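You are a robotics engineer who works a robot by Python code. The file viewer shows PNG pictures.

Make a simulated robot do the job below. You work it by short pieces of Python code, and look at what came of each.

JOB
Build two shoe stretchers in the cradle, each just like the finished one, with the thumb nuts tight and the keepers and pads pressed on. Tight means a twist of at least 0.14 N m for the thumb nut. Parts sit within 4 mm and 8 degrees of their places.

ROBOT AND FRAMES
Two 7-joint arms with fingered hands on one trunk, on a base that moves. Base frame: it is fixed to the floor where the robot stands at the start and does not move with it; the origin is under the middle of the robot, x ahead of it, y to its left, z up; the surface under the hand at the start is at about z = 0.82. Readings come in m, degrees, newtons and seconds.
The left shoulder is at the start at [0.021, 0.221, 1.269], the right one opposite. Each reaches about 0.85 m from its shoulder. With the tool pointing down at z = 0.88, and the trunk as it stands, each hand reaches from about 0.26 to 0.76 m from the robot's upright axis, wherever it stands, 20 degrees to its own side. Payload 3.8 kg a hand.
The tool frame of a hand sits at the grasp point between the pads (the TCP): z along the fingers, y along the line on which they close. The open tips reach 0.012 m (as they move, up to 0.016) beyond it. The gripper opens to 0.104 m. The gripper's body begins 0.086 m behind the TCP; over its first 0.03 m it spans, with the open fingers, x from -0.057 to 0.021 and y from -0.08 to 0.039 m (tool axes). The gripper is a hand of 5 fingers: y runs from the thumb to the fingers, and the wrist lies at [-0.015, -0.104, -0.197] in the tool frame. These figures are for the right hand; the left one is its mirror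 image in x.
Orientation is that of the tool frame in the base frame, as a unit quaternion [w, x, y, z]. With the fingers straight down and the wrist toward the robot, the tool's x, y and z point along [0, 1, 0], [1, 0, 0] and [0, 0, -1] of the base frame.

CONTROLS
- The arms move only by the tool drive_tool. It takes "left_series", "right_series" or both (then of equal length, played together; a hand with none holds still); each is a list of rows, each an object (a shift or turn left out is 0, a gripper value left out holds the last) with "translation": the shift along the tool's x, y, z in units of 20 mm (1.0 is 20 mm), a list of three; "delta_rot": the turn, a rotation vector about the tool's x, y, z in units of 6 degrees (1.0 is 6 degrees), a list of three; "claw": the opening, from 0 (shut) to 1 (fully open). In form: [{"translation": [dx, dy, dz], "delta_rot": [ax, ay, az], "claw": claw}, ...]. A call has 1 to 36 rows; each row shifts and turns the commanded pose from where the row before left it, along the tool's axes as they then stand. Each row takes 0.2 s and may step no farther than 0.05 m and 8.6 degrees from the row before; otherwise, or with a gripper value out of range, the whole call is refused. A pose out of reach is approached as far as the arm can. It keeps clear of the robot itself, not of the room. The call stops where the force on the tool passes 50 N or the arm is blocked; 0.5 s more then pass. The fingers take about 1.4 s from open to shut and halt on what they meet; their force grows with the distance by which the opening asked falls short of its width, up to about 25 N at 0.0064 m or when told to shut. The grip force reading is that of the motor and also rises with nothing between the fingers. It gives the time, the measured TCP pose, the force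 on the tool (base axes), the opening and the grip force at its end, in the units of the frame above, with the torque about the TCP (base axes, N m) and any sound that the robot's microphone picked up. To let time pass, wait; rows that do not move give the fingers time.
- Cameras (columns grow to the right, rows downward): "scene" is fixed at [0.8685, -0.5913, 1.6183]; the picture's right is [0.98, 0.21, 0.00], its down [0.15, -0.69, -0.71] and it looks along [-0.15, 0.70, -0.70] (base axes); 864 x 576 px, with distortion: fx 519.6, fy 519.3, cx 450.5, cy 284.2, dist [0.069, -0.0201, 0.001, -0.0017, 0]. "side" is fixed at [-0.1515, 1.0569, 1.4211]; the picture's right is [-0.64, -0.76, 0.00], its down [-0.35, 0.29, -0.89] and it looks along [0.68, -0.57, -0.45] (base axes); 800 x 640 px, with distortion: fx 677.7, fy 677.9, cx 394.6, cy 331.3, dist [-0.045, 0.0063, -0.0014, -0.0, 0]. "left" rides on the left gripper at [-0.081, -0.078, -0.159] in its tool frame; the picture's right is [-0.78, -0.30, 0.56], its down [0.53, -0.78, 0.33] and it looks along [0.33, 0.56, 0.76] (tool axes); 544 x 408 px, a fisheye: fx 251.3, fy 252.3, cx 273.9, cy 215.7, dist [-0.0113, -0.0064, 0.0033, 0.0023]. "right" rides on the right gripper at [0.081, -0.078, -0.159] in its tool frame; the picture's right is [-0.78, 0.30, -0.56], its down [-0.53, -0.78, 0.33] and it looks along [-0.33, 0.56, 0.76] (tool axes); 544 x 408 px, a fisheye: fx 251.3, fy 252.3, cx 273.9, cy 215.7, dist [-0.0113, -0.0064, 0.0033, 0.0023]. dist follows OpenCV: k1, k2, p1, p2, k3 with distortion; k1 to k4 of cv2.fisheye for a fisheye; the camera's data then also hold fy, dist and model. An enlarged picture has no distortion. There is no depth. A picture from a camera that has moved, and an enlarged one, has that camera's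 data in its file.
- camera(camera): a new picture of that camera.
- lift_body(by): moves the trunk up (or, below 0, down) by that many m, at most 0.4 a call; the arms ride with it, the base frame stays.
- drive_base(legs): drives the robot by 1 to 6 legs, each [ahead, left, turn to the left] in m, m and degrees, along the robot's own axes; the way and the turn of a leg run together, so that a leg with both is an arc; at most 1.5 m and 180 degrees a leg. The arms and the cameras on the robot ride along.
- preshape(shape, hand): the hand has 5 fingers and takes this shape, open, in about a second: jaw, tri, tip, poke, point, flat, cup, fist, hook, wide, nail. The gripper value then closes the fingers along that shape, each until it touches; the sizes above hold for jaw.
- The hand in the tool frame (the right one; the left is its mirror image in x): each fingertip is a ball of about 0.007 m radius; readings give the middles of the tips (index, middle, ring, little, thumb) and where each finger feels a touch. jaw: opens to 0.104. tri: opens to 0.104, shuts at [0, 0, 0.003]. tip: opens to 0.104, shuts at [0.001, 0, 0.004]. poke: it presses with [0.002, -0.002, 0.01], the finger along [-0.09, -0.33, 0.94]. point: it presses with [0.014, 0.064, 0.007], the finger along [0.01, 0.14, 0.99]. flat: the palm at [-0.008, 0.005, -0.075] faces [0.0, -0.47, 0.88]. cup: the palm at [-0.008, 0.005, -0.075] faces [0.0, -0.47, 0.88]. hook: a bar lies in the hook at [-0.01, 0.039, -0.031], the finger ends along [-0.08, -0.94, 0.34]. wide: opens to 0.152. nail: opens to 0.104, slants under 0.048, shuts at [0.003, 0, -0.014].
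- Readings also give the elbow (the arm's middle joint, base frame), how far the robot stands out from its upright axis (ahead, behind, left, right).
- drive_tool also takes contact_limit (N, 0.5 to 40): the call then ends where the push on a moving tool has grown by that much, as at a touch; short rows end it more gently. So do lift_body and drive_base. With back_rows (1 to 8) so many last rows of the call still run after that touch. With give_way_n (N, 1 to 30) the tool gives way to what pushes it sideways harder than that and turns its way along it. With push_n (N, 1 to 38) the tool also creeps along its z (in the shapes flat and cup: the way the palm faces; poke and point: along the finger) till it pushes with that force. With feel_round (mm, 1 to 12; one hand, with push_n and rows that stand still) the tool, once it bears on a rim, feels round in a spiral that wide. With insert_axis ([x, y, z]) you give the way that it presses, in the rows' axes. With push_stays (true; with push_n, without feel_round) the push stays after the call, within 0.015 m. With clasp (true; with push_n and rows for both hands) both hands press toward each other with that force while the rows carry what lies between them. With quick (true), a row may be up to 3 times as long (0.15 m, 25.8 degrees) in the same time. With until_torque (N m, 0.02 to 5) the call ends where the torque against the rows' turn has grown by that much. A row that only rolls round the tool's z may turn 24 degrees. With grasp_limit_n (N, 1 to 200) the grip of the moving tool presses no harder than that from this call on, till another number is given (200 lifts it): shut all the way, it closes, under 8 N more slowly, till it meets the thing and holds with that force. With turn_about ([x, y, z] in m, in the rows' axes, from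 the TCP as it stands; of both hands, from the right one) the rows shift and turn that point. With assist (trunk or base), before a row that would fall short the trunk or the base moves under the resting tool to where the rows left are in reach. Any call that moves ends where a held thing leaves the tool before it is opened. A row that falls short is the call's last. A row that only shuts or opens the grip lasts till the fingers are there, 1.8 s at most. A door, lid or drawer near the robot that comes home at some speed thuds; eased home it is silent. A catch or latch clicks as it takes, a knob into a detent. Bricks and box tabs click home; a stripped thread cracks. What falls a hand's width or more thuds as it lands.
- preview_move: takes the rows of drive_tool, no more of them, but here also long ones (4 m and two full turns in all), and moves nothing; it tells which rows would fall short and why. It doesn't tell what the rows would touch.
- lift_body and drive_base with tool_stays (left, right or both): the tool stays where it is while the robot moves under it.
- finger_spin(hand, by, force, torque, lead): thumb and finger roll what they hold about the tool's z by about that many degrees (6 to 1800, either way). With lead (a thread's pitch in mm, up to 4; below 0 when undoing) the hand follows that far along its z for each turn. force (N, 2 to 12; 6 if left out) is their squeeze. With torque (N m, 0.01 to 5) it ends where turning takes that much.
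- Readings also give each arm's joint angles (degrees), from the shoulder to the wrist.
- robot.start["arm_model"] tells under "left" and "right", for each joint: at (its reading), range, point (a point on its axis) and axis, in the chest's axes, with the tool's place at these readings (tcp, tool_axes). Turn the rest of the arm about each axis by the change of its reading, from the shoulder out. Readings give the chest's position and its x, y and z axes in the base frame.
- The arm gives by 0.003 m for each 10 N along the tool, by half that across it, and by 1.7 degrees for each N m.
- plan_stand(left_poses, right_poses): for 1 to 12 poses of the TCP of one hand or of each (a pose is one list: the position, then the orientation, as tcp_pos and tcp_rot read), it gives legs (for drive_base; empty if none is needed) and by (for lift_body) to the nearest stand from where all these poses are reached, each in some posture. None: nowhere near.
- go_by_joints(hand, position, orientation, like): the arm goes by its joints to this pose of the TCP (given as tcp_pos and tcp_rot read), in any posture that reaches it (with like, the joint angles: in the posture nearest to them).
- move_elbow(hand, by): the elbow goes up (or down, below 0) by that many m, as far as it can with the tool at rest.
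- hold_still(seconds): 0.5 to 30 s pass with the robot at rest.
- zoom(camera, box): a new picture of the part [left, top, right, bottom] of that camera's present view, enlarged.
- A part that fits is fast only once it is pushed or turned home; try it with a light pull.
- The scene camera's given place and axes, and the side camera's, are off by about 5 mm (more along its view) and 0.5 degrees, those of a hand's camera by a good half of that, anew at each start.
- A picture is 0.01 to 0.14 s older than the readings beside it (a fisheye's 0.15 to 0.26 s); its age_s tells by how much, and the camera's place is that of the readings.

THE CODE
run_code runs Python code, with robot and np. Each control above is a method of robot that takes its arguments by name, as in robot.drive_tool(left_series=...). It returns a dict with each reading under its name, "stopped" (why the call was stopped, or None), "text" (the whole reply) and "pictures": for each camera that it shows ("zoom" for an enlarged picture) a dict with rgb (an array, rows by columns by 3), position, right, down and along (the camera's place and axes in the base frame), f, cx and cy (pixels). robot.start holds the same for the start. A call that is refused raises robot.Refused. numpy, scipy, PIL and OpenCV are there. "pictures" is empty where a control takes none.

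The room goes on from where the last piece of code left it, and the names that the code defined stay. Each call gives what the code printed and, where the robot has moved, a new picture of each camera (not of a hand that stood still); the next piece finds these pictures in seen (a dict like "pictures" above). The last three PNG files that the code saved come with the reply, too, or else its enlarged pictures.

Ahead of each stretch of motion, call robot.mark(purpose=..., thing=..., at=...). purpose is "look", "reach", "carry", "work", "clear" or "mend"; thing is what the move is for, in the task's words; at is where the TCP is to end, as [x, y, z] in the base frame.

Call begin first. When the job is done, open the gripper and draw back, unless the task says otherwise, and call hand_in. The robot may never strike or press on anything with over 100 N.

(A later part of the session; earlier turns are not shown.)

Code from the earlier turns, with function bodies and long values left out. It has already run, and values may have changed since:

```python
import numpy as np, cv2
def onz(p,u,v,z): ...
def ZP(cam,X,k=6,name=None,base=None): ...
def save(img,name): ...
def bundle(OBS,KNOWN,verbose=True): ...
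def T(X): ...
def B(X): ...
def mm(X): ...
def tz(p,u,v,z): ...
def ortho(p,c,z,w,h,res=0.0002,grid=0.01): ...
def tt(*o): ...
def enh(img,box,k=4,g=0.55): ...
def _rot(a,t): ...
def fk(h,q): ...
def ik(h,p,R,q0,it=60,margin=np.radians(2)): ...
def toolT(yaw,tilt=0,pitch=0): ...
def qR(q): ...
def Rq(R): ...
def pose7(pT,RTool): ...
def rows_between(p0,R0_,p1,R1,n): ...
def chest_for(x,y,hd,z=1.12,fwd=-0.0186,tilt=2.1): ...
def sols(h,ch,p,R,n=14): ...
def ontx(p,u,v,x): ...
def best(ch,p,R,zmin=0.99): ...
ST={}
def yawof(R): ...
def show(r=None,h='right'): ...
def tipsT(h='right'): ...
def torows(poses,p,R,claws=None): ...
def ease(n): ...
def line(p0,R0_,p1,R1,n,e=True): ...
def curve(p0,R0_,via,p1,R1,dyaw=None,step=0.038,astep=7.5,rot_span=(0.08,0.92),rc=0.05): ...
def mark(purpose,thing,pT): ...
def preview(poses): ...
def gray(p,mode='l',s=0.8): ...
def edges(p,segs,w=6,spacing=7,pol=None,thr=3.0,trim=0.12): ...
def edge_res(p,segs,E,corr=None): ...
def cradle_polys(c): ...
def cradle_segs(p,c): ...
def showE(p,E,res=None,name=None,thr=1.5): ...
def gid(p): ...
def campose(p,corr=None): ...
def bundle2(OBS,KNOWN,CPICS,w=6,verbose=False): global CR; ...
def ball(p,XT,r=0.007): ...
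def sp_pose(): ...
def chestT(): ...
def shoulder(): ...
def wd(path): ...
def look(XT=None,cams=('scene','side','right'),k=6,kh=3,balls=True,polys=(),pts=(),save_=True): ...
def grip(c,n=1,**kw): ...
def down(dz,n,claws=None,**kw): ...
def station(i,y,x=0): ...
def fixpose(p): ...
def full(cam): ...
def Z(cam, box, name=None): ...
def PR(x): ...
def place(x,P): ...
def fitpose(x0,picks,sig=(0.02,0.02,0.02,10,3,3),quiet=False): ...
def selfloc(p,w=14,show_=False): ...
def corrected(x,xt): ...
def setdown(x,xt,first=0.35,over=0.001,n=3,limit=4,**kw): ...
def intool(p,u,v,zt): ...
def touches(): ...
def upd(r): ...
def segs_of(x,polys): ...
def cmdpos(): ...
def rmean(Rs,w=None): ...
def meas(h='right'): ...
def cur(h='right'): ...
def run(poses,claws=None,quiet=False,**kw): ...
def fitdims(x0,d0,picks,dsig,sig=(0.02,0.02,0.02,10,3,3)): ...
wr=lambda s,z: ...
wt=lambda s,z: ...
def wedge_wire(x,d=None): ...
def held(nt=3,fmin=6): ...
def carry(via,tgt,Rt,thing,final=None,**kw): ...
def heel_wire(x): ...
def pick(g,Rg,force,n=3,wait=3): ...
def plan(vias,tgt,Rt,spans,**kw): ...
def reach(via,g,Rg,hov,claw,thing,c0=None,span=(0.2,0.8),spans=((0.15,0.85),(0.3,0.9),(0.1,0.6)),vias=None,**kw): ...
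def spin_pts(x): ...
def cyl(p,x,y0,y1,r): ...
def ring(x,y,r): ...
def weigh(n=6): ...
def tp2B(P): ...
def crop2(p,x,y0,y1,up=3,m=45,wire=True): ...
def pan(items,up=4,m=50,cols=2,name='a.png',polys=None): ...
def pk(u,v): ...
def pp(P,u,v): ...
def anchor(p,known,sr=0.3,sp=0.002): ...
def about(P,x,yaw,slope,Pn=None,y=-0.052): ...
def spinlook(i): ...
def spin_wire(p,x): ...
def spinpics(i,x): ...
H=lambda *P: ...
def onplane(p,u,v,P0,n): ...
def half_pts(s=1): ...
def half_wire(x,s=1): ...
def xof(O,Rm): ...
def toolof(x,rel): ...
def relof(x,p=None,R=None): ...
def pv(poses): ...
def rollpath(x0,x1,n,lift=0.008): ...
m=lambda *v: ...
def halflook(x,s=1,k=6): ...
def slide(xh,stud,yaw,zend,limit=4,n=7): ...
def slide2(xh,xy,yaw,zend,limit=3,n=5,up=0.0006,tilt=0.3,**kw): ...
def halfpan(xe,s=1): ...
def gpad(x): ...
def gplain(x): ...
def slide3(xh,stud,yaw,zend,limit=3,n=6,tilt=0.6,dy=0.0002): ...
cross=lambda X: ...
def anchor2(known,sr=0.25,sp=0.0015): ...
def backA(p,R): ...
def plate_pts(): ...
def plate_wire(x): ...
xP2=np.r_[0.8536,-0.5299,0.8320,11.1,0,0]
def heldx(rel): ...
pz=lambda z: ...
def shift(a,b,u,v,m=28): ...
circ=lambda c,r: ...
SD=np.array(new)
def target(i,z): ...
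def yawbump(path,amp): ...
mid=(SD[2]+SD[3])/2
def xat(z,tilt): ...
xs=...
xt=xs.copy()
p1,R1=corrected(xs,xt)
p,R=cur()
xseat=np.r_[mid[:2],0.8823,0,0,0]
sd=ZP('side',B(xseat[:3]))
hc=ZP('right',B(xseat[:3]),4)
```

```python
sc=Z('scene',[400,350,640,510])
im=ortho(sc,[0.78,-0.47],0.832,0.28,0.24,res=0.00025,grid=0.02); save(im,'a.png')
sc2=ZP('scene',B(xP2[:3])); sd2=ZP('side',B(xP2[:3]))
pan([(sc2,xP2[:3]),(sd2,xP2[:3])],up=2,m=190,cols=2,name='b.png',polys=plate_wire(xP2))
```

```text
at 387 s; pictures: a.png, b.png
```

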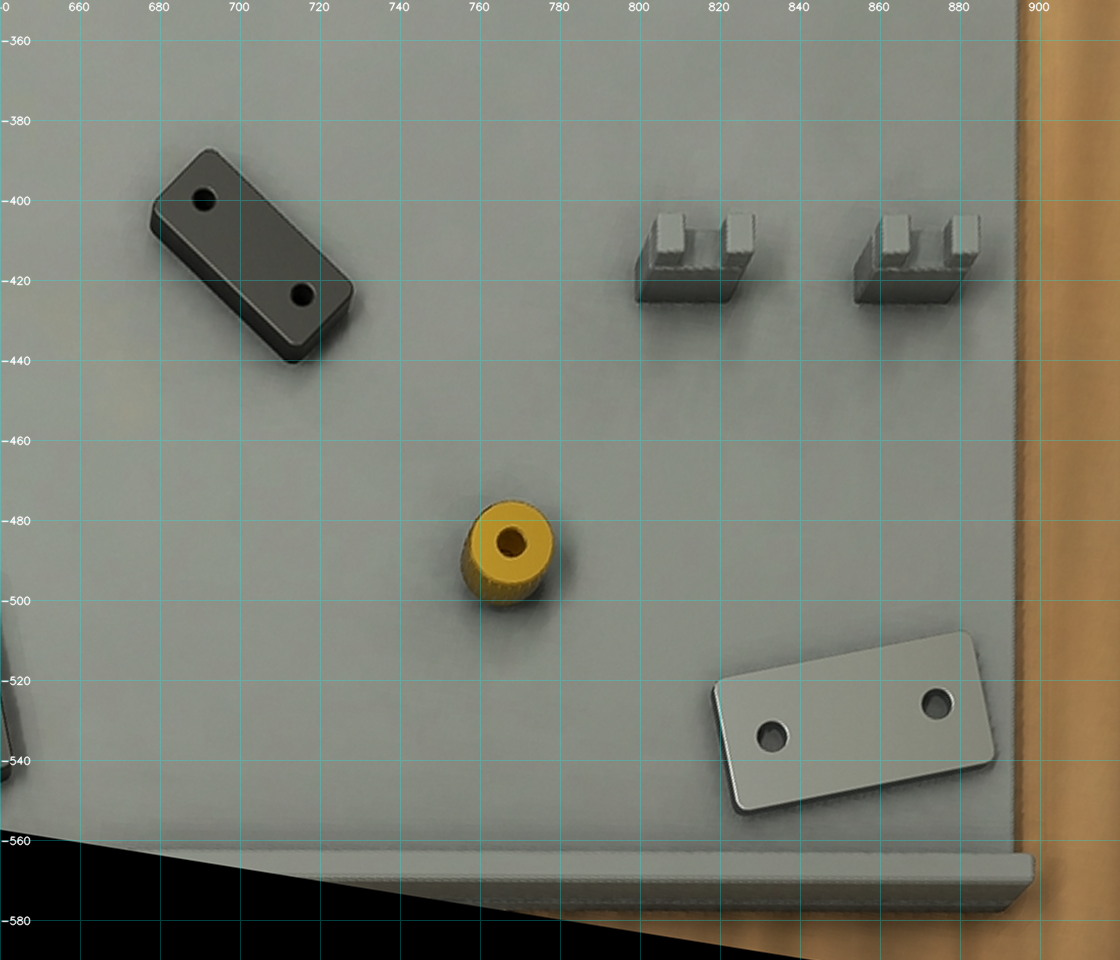

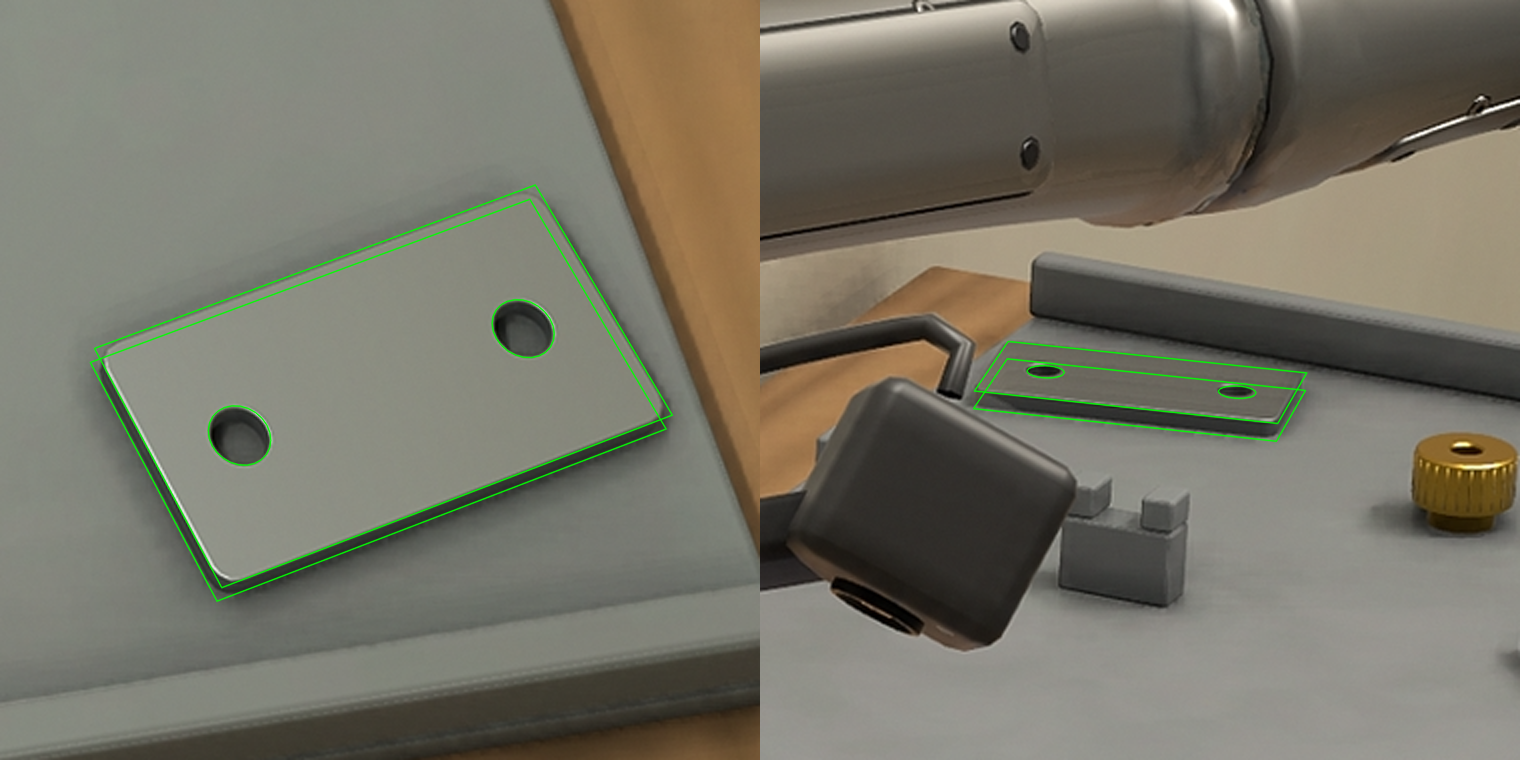

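```python
IX=np.array([-0.0008,0.0588,0.0023])
def ixpose(tip,yaw,pitch=5):
    Rm=toolT(yaw,0,pitch); return np.array(tip)-Rm@IX,Rm
tip0=place(xP2,[0.024,-0.0255,0]); tip0[2]=0.853; print(mm(tip0))
p1,R1=ixpose(tip0,-45); p,R=cur()
path=curve(p,R,[[0.665,0.20,0.94],[0.76,-0.22,0.925],[p1[0]-0.008,p1[1]+0.03,0.895]],p1,R1,dyaw=-136,step=0.045,astep=8,rc=0.1,rot_span=(0.03,0.9))
print(len(path),wd(path)); ok=pv(path+[(p1-[0,0,0.017],R1)])
if ok:
    mark('reach','top plate',p1-[0,0,0.017])
    n=len(path); r=run(path+[path[-1]],[0.41]*3+list(np.linspace(0.45,0.87,10))+[0.87]*(n-12))
    print(np.round(np.array(ST['right_fingertips'])*1000,1)[[0,4]]); print(mm(tipsT()[[0,4]]))
    o=look(xP2[:3],cams=('scene','side','right'),k=5)
```

```text
[ 882.1 -550.3  853. ]
25 [0.5  0.49 0.47 0.45 0.42 0.4  0.39 0.37 0.36 0.35 0.35 0.35 0.35 0.36 0.38 0.4  0.42 0.44 0.47 0.49 0.52 0.54 0.56 0.57 0.58]
preview(27): every row is in reach
t 392.8 stop: None | tcp [ 842.2 -508.4  861.6] yaw -45.0 lean [5. 0.] F [ 0.6  0.3 -0.8] M [-0.04 -0.03  0.01] w 0.0876 g 0.0
   q [67.9, 113.3, -115.9, 51.3, 111.9, -33.7, 43.0] elbow [ 0.498 -0.34   1.209] chest z 1.1812
   > right joints allow a turn about the tool's z of: [40.0, -40.0]
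[[ -1.1  51.7   4.2]
 [  0.1 -53.1   3. ]]
[[ 877.6 -545.3  853. ]
 [ 804.7 -470.7  863.2]]
at 393 s; pictures: scene, right, side, a.png, b.png, c.png
```

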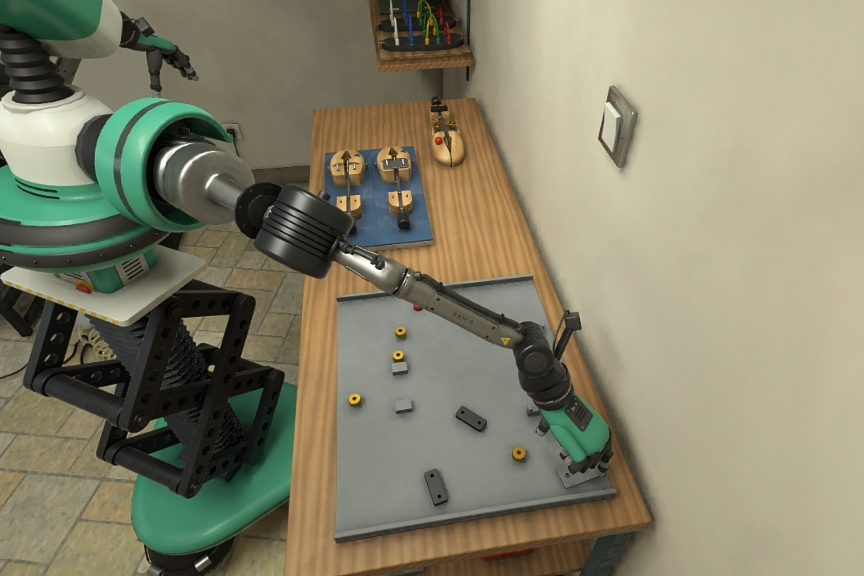

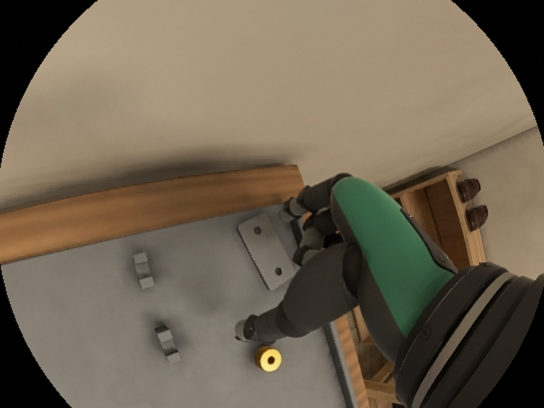

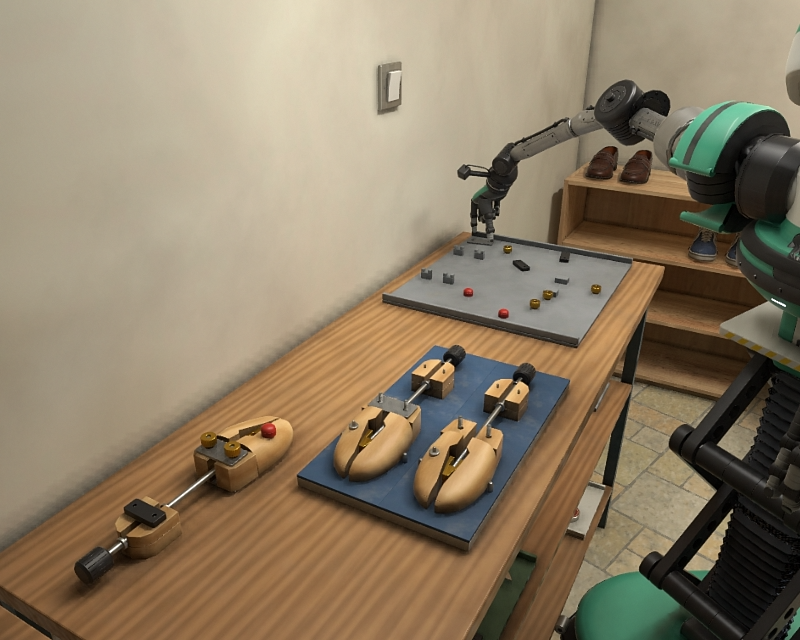

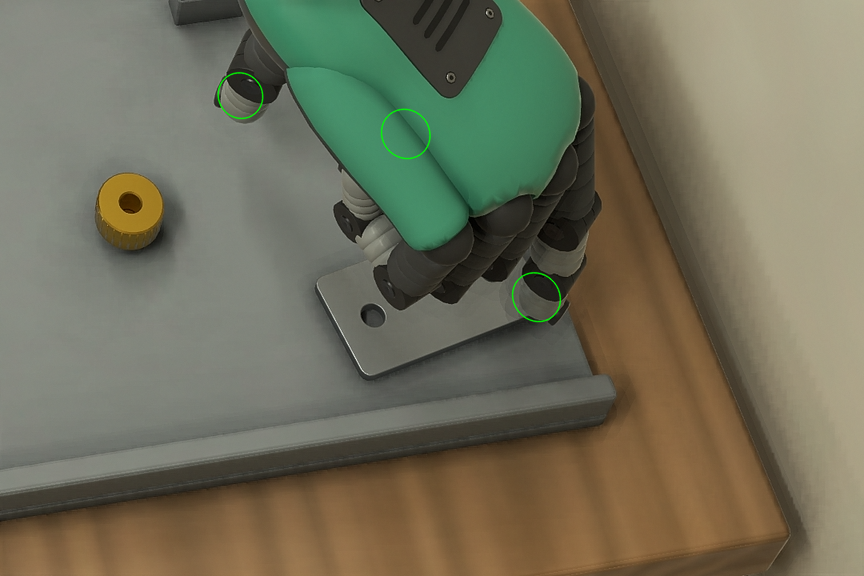

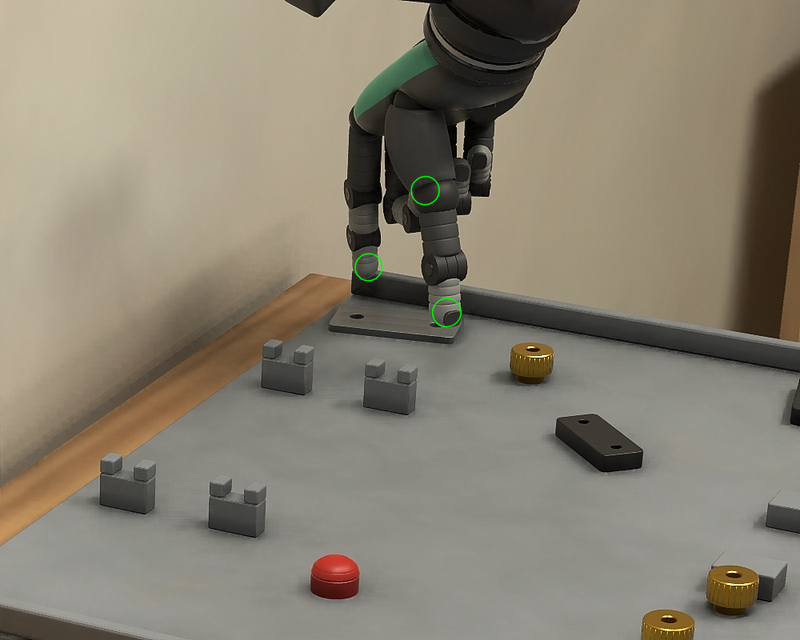

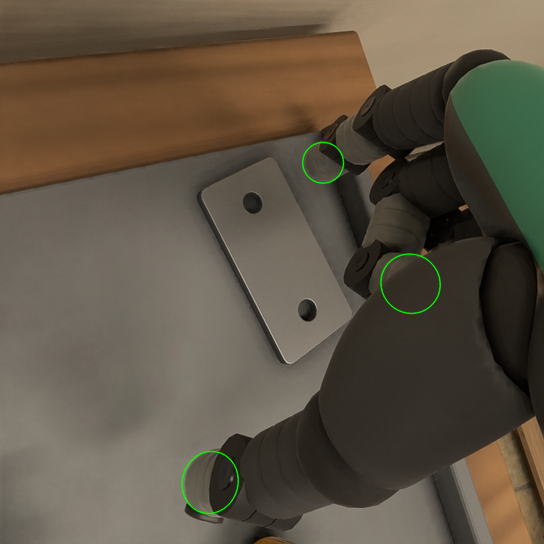

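```python
IX=np.array([-0.0007,0.0517,0.0040])
t0=place(xP2,[0.023,-0.026,0])
path=[ixpose([t0[0]-0.001,t0[1]+0.001,0.848],-45)]+[ixpose([t0[0],t0[1],z],-45) for z in (0.8425,0.839,0.8365,0.8345)]
r=run(path,contact_limit=2)
print(mm(tipsT()[[0,4]]))
o=look(xP2[:3],cams=('scene','side','right'),k=6)
```

```text
t 394.4 stop: None | tcp [ 845.4 -514.7  842.9] yaw -45.0 lean [5. 0.] F [-0.6 -0.4  0.1] M [-0.02 -0.06 -0.03] w 0.0876 g 0.0
   q [74.2, 110.1, -123.8, 46.1, 115.8, -32.6, 39.6] elbow [ 0.505 -0.336  1.192] chest z 1.1812
   > right joints allow a turn about the tool's z of: [30.0, -40.0]
[[ 880.8 -551.6  834.2]
 [ 807.9 -477.   844.6]]
at 394 s; pictures: scene, right, side, a.png, b.png, c.png
```

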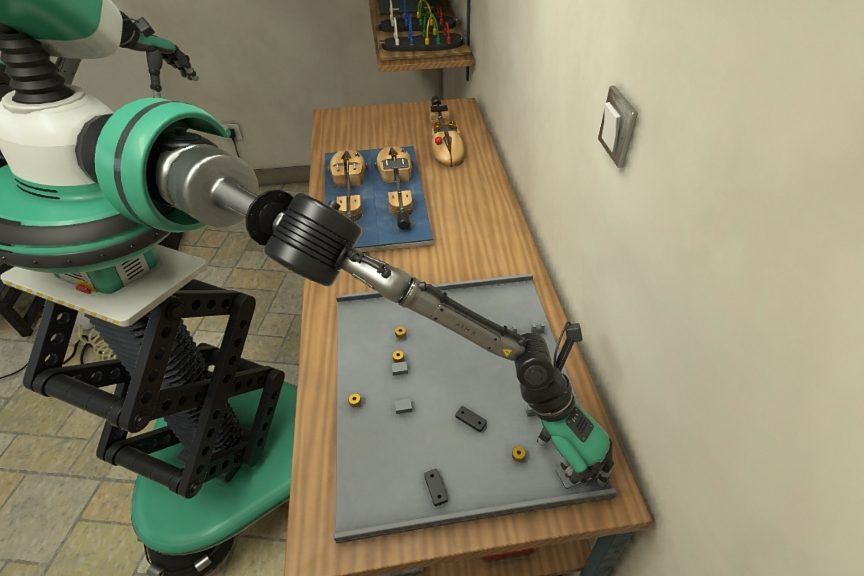

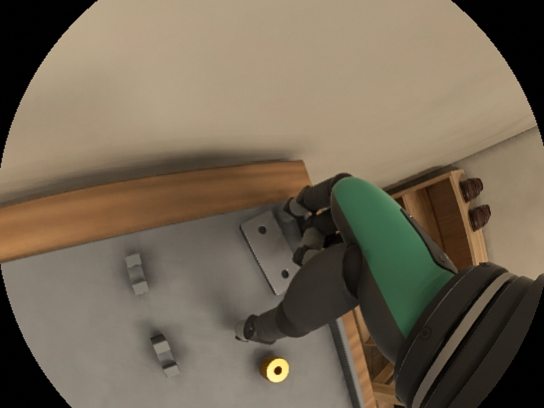

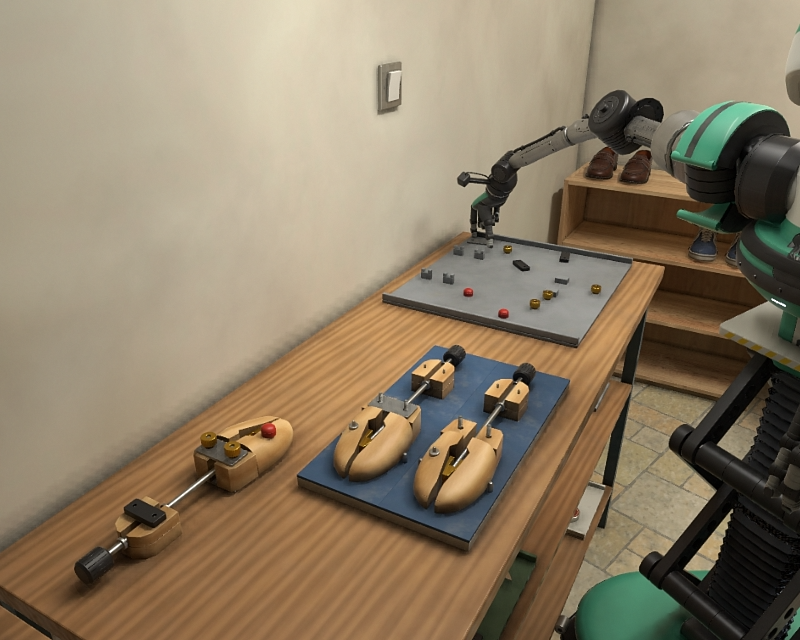

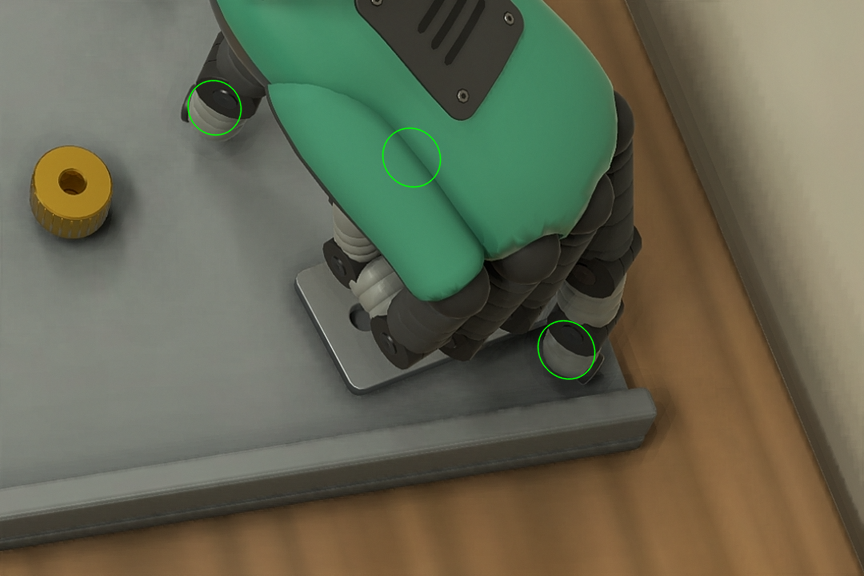

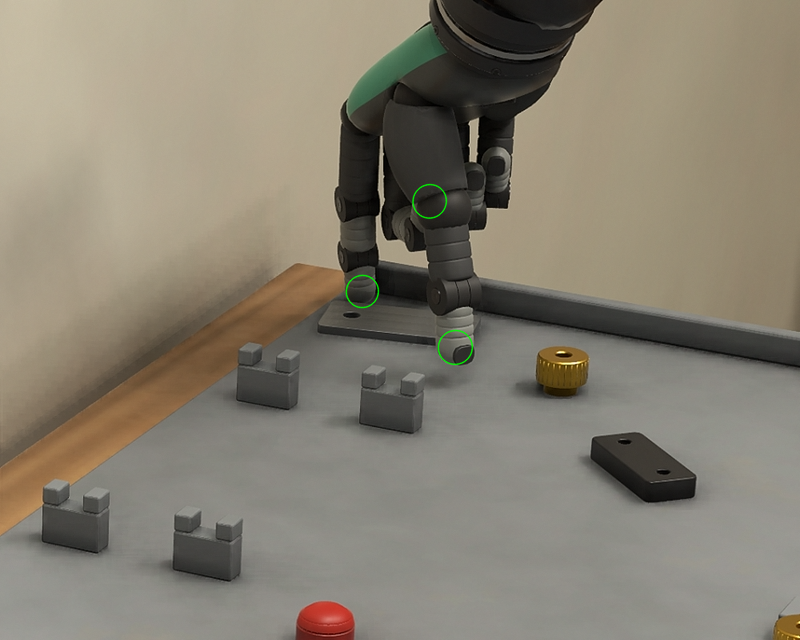

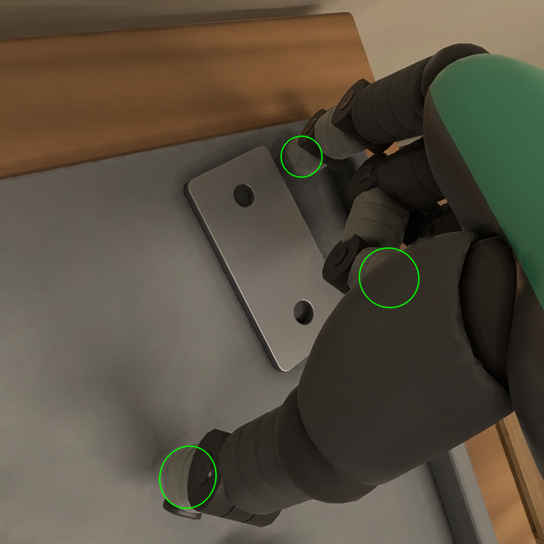

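```python
p,R=cur(); t=p+R@IX
path=[]
for k in range(1,10):
    a=np.radians(103+k*1.8); t=t+0.0046*np.array([np.cos(a),np.sin(a),0]); path.append(ixpose(t,-45+k*1.0))
mark('work','top plate',path[-1][0])
r=run(path+[path[-1]],contact_limit=5)
print(mm(tipsT()[[0,4]]))
c0=np.array([0.85,-0.505,0.832])
sc=ZP('scene',B(c0)); sd=ZP('side',B(c0)); hc=ZP('right',B(c0),3)
pan([(sc,c0),(sd,c0),(hc,c0)],up=2,m=190,cols=2,name='b.png')
```

```text
t 396.8 stop: None | tcp [ 824.5 -482.7  843. ] yaw -36.0 lean [ 5. -0.] F [ 0.8 -0.4  0.6] M [-0.03 -0.01 -0.01] w 0.0876 g 0.1
   q [65.7, 117.8, -115.3, 62.9, 107.8, -26.6, 41.9] elbow [ 0.481 -0.352  1.225] chest z 1.1811
   > right joints allow a turn about the tool's z of: [60.0, -50.0]
[[ 866.8 -513.4  834.3]
 [ 781.5 -451.3  844.6]]
at 397 s; pictures: scene, right, side, b.png
```

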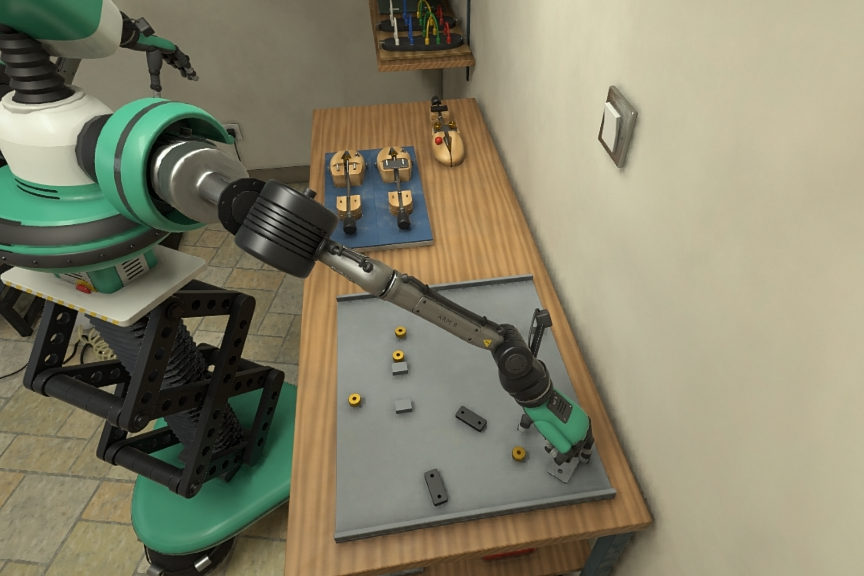

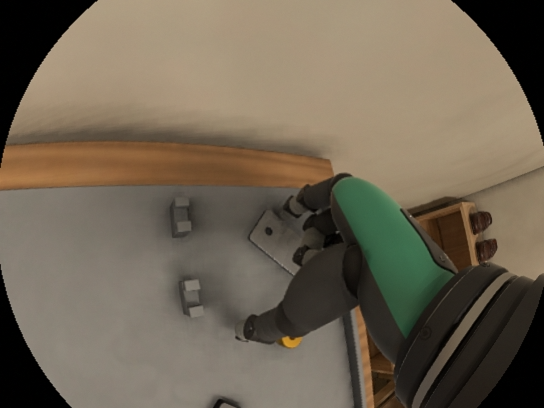

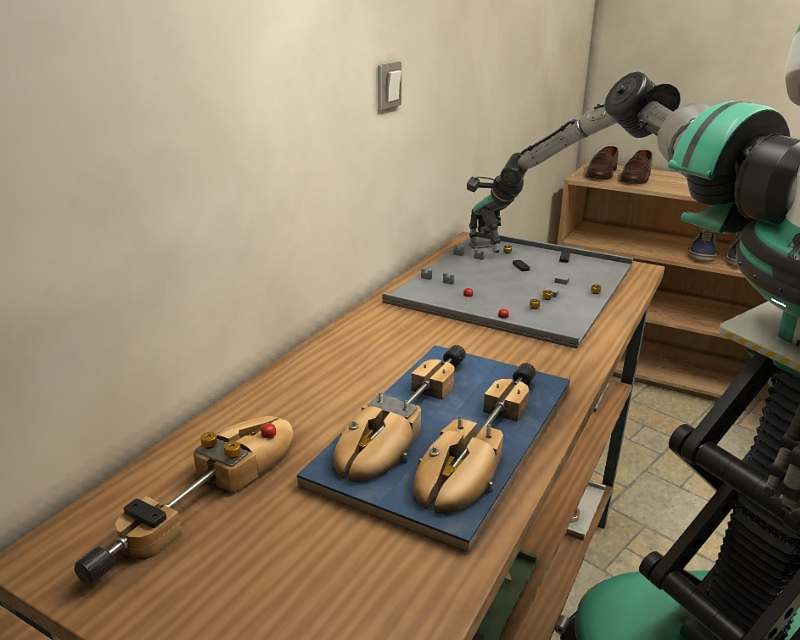

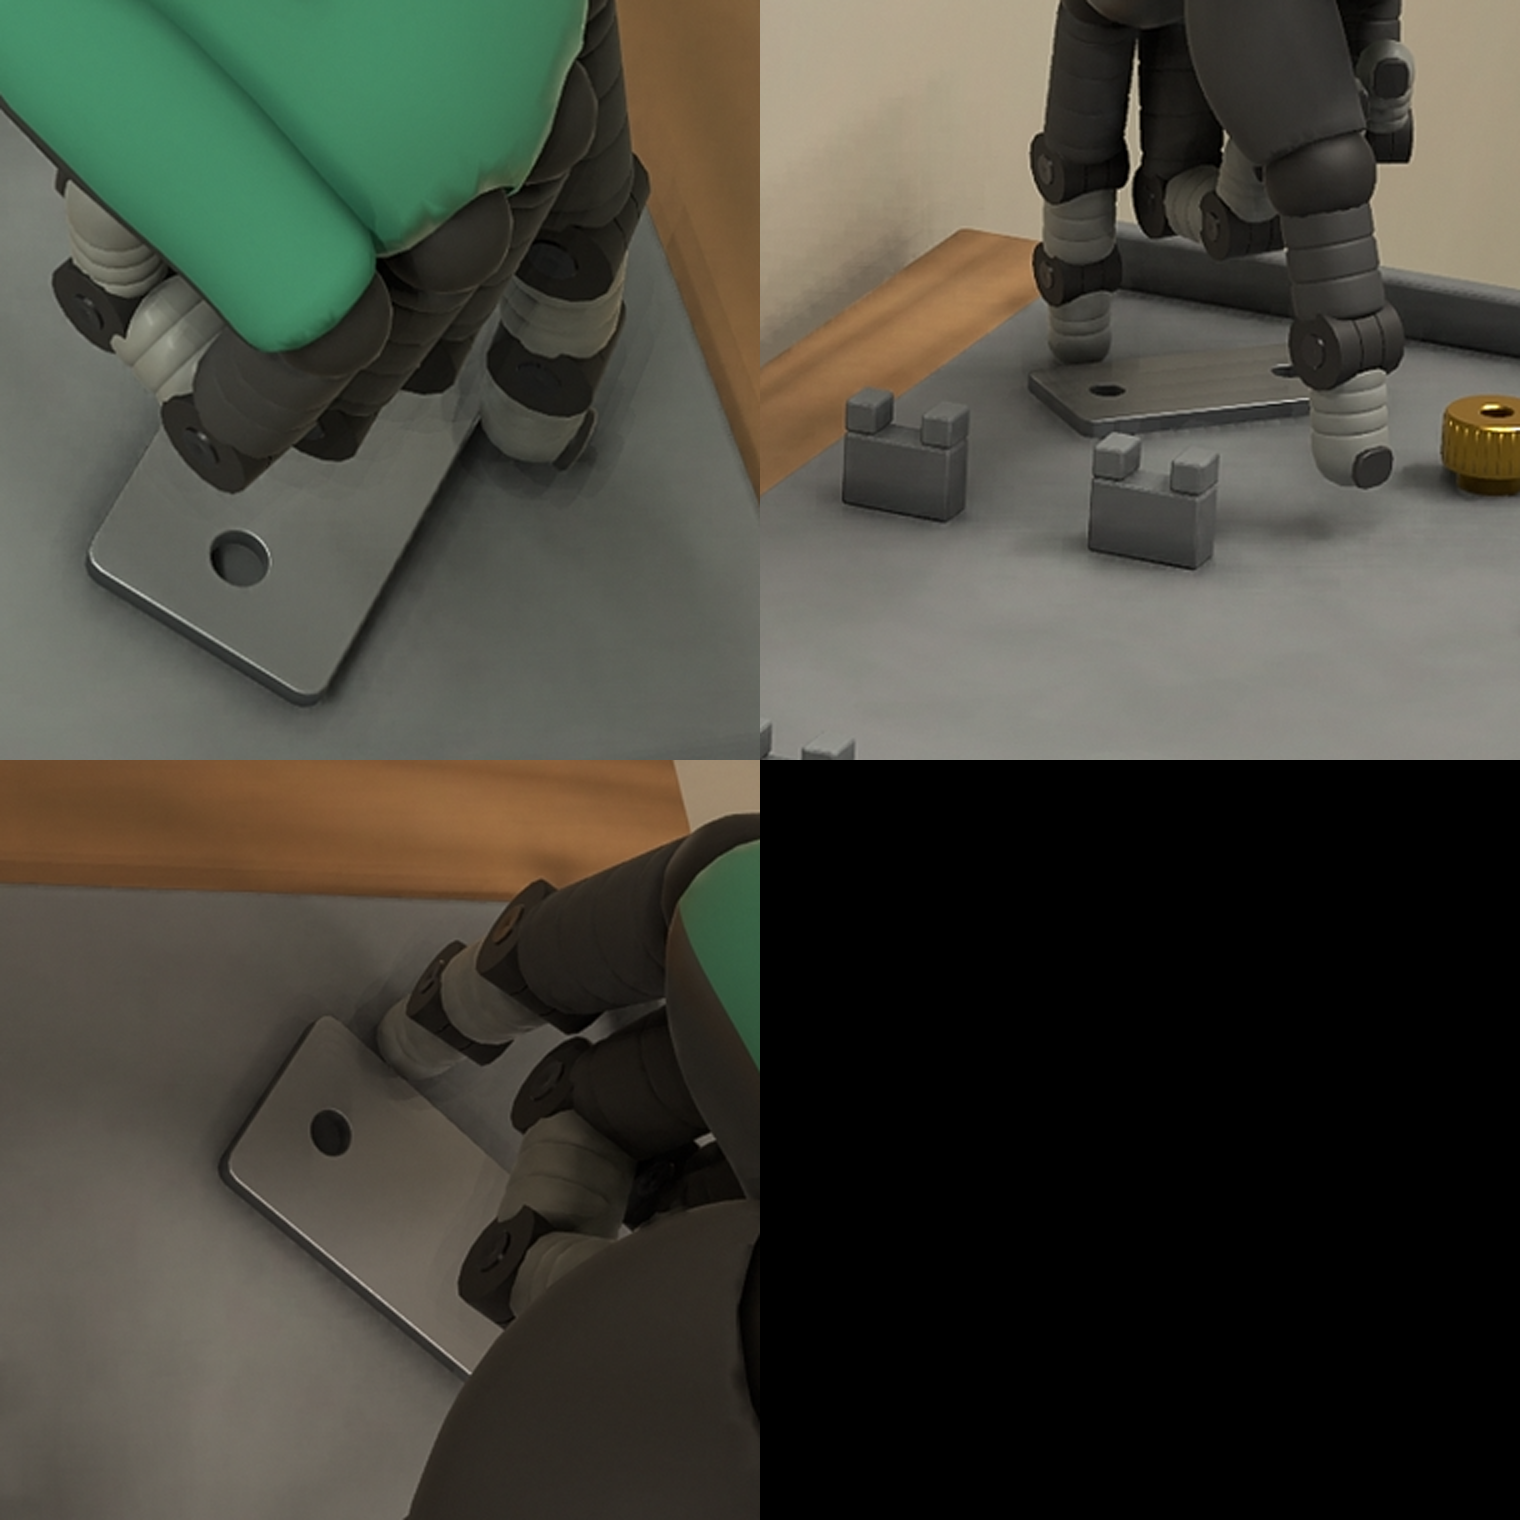

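```python
hn=tz(*pk(240,557),0.832); e1=tz(*pk(476,427),0.832); e2=tz(*pk(330,682),0.832); e3=tz(*pk(160,431),0.832); e4=tz(*pk(94,548),0.832)
a1=np.degrees(np.arctan2(*(e1-e2)[[1,0]])); a2=np.degrees(np.arctan2(*(e3-e4)[[1,0]])); print(mm(hn),a1,a2,mm(tz(*pk(1107,390),0.832)))
a=(2*a1+a2)/3; xP2=np.r_[hn+0.021*np.array([np.cos(np.radians(a)),np.sin(np.radians(a)),0]),a,0,0]; print(mm(xP2[:3]),a)
pan([(sc,c0),(sd,c0),(hc,c0)],up=2,m=190,cols=2,name='b.png',polys=plate_wire(xP2))
R1=toolT(a-90); c=xP2[:3]-R1@np.array([0.0027,-0.0006,0]); pz=lambda z:np.array([c[0],c[1],z])
for y in (0.052,-0.060): print(mm(pz(0.83)+R1[:,1]*y))
print(mm(pz(0.83)-R1[:,0]*0.058+R1[:,1]*0.03))
p,R=cur()
path=curve(p,R,[p+[0.002,-0.002,0.008],pz(0.846)],pz(0.833),R1,step=0.008)
pv(path+[(pz(0.82),R1)]); print(len(path),wd(path+[(pz(0.82),R1)]))
```

```text
[ 824.2 -525.4  832. ] 45.42330629274062 47.087857039956496 [ 854. -496.  832.]
[ 838.8 -510.3  832. ] 45.97815654181258
[ 874.7 -548.8  830. ]
[ 794.2 -471.   830. ]
[ 818.6 -575.3  830. ]
preview(10): every row is in reach
8 [0.56 0.56 0.56 0.57 0.57 0.57 0.57 0.57 0.58]
at 397 s; pictures: scene, side, b.png
```

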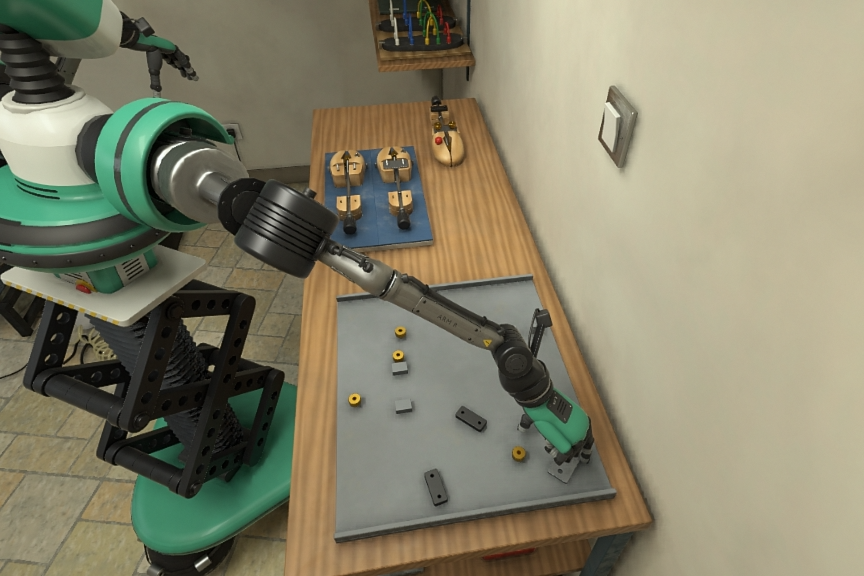

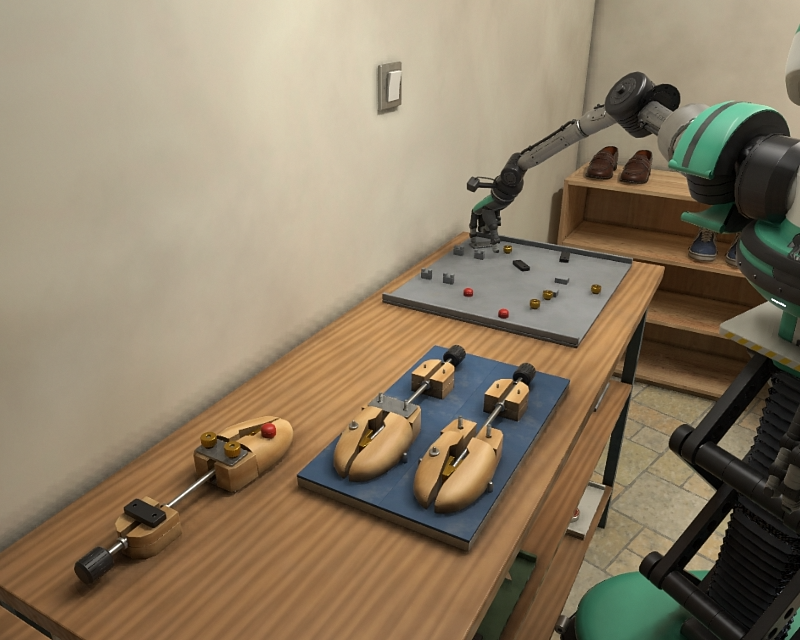

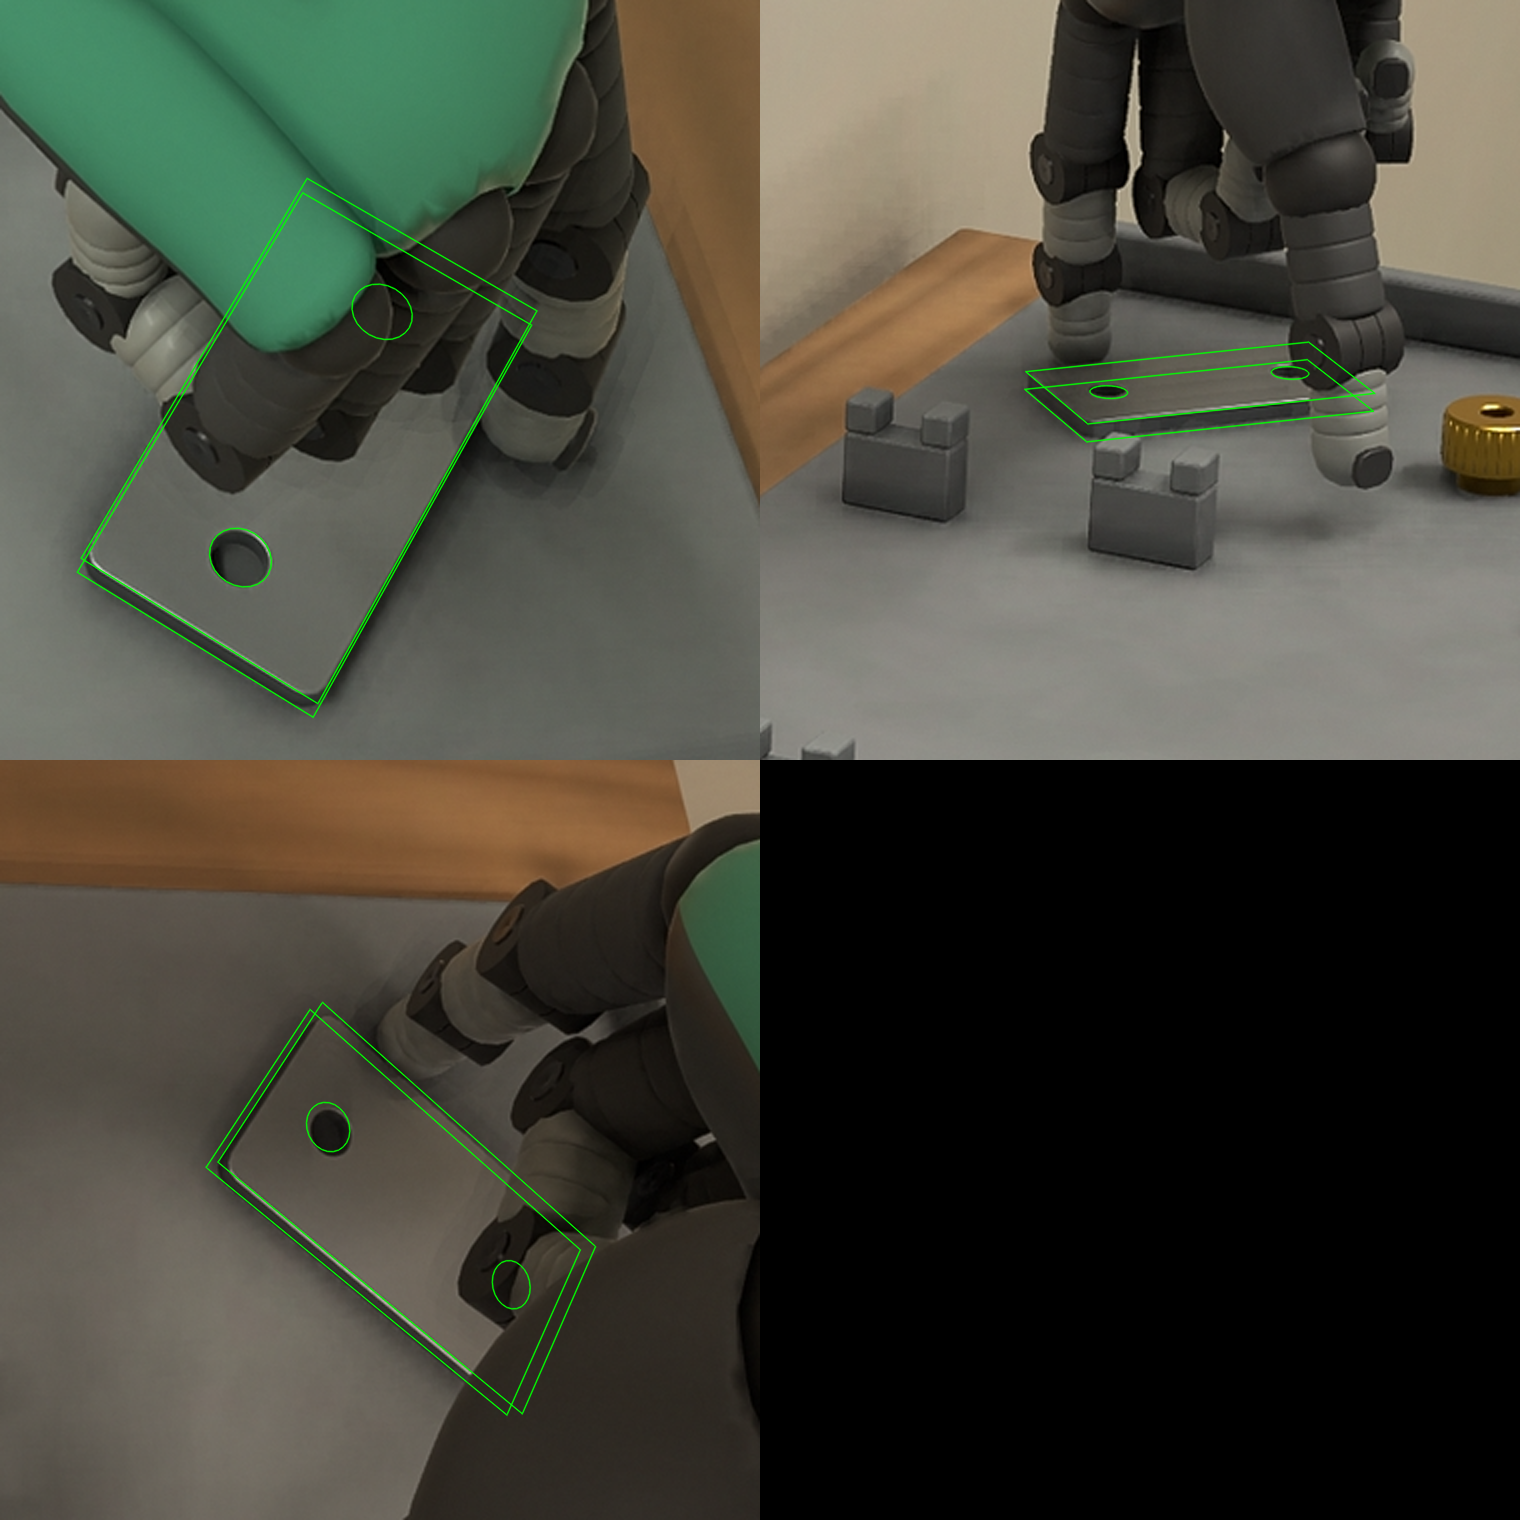

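```python
xP2[3]=45.5
R1=toolT(xP2[3]-90); c=xP2[:3]-R1@np.array([-0.0003,-0.0006,0]); pz=lambda z:np.array([c[0],c[1],z])
p,R=cur(); mark('reach','top plate',pz(0.821))
path=curve(p,R,[p+[0.003,-0.003,0.010],pz(0.850)],pz(0.832),R1,step=0.008)
n=len(path); print(n)
r=run(path+[path[-1]]*2,[0.87,0.8,0.66,0.52,0.42]+[0.39]*(n-3))
print(np.round(np.array(ST['right_fingertips'])*1000,1)[[0,4]])
x=xP2; sc=ZP('scene',B(x[:3]+[0,0,0.01])); sd=ZP('side',B(x[:3]+[0,0,0.01])); hc=ZP('right',B(x[:3]+[0,0,0.005]),4)
tp=tipsT()
pan([(sc,x[:3]),(sd,x[:3]),(hc,x[:3])],up=2,m=190,cols=2,name='b.png',polys=lambda p:plate_wire(x)+[ball(p,t) for t in tp[[0,4]]] if False else plate_wire(x))
print(mm((tp[[0,4]]-x[:3])@PR(x)))
```

```text
8
t 398.9 stop: None | tcp [ 839.5 -510.4  832.1] yaw -44.5 lean [0. 0.] F [-0.5 -0.7  0.2] M [-0.01  0.    0.  ] w 0.0407 g 0.0
   q [63.0, 111.6, -120.8, 56.2, 106.6, -22.6, 55.3] elbow [ 0.502 -0.336  1.21 ] chest z 1.1812
   > right_mean force: [-0.13, 0.02, 0.67]
   > right joints allow a turn about the tool's z of: [50.0, -10.0]
[[  1.1  28.  -13.9]
 [  1.8 -27.7 -15.4]]
[[  1.5 -28.6  14. ]
 [  2.2  27.1  15.5]]
at 399 s; pictures: scene, right, side, b.png
```

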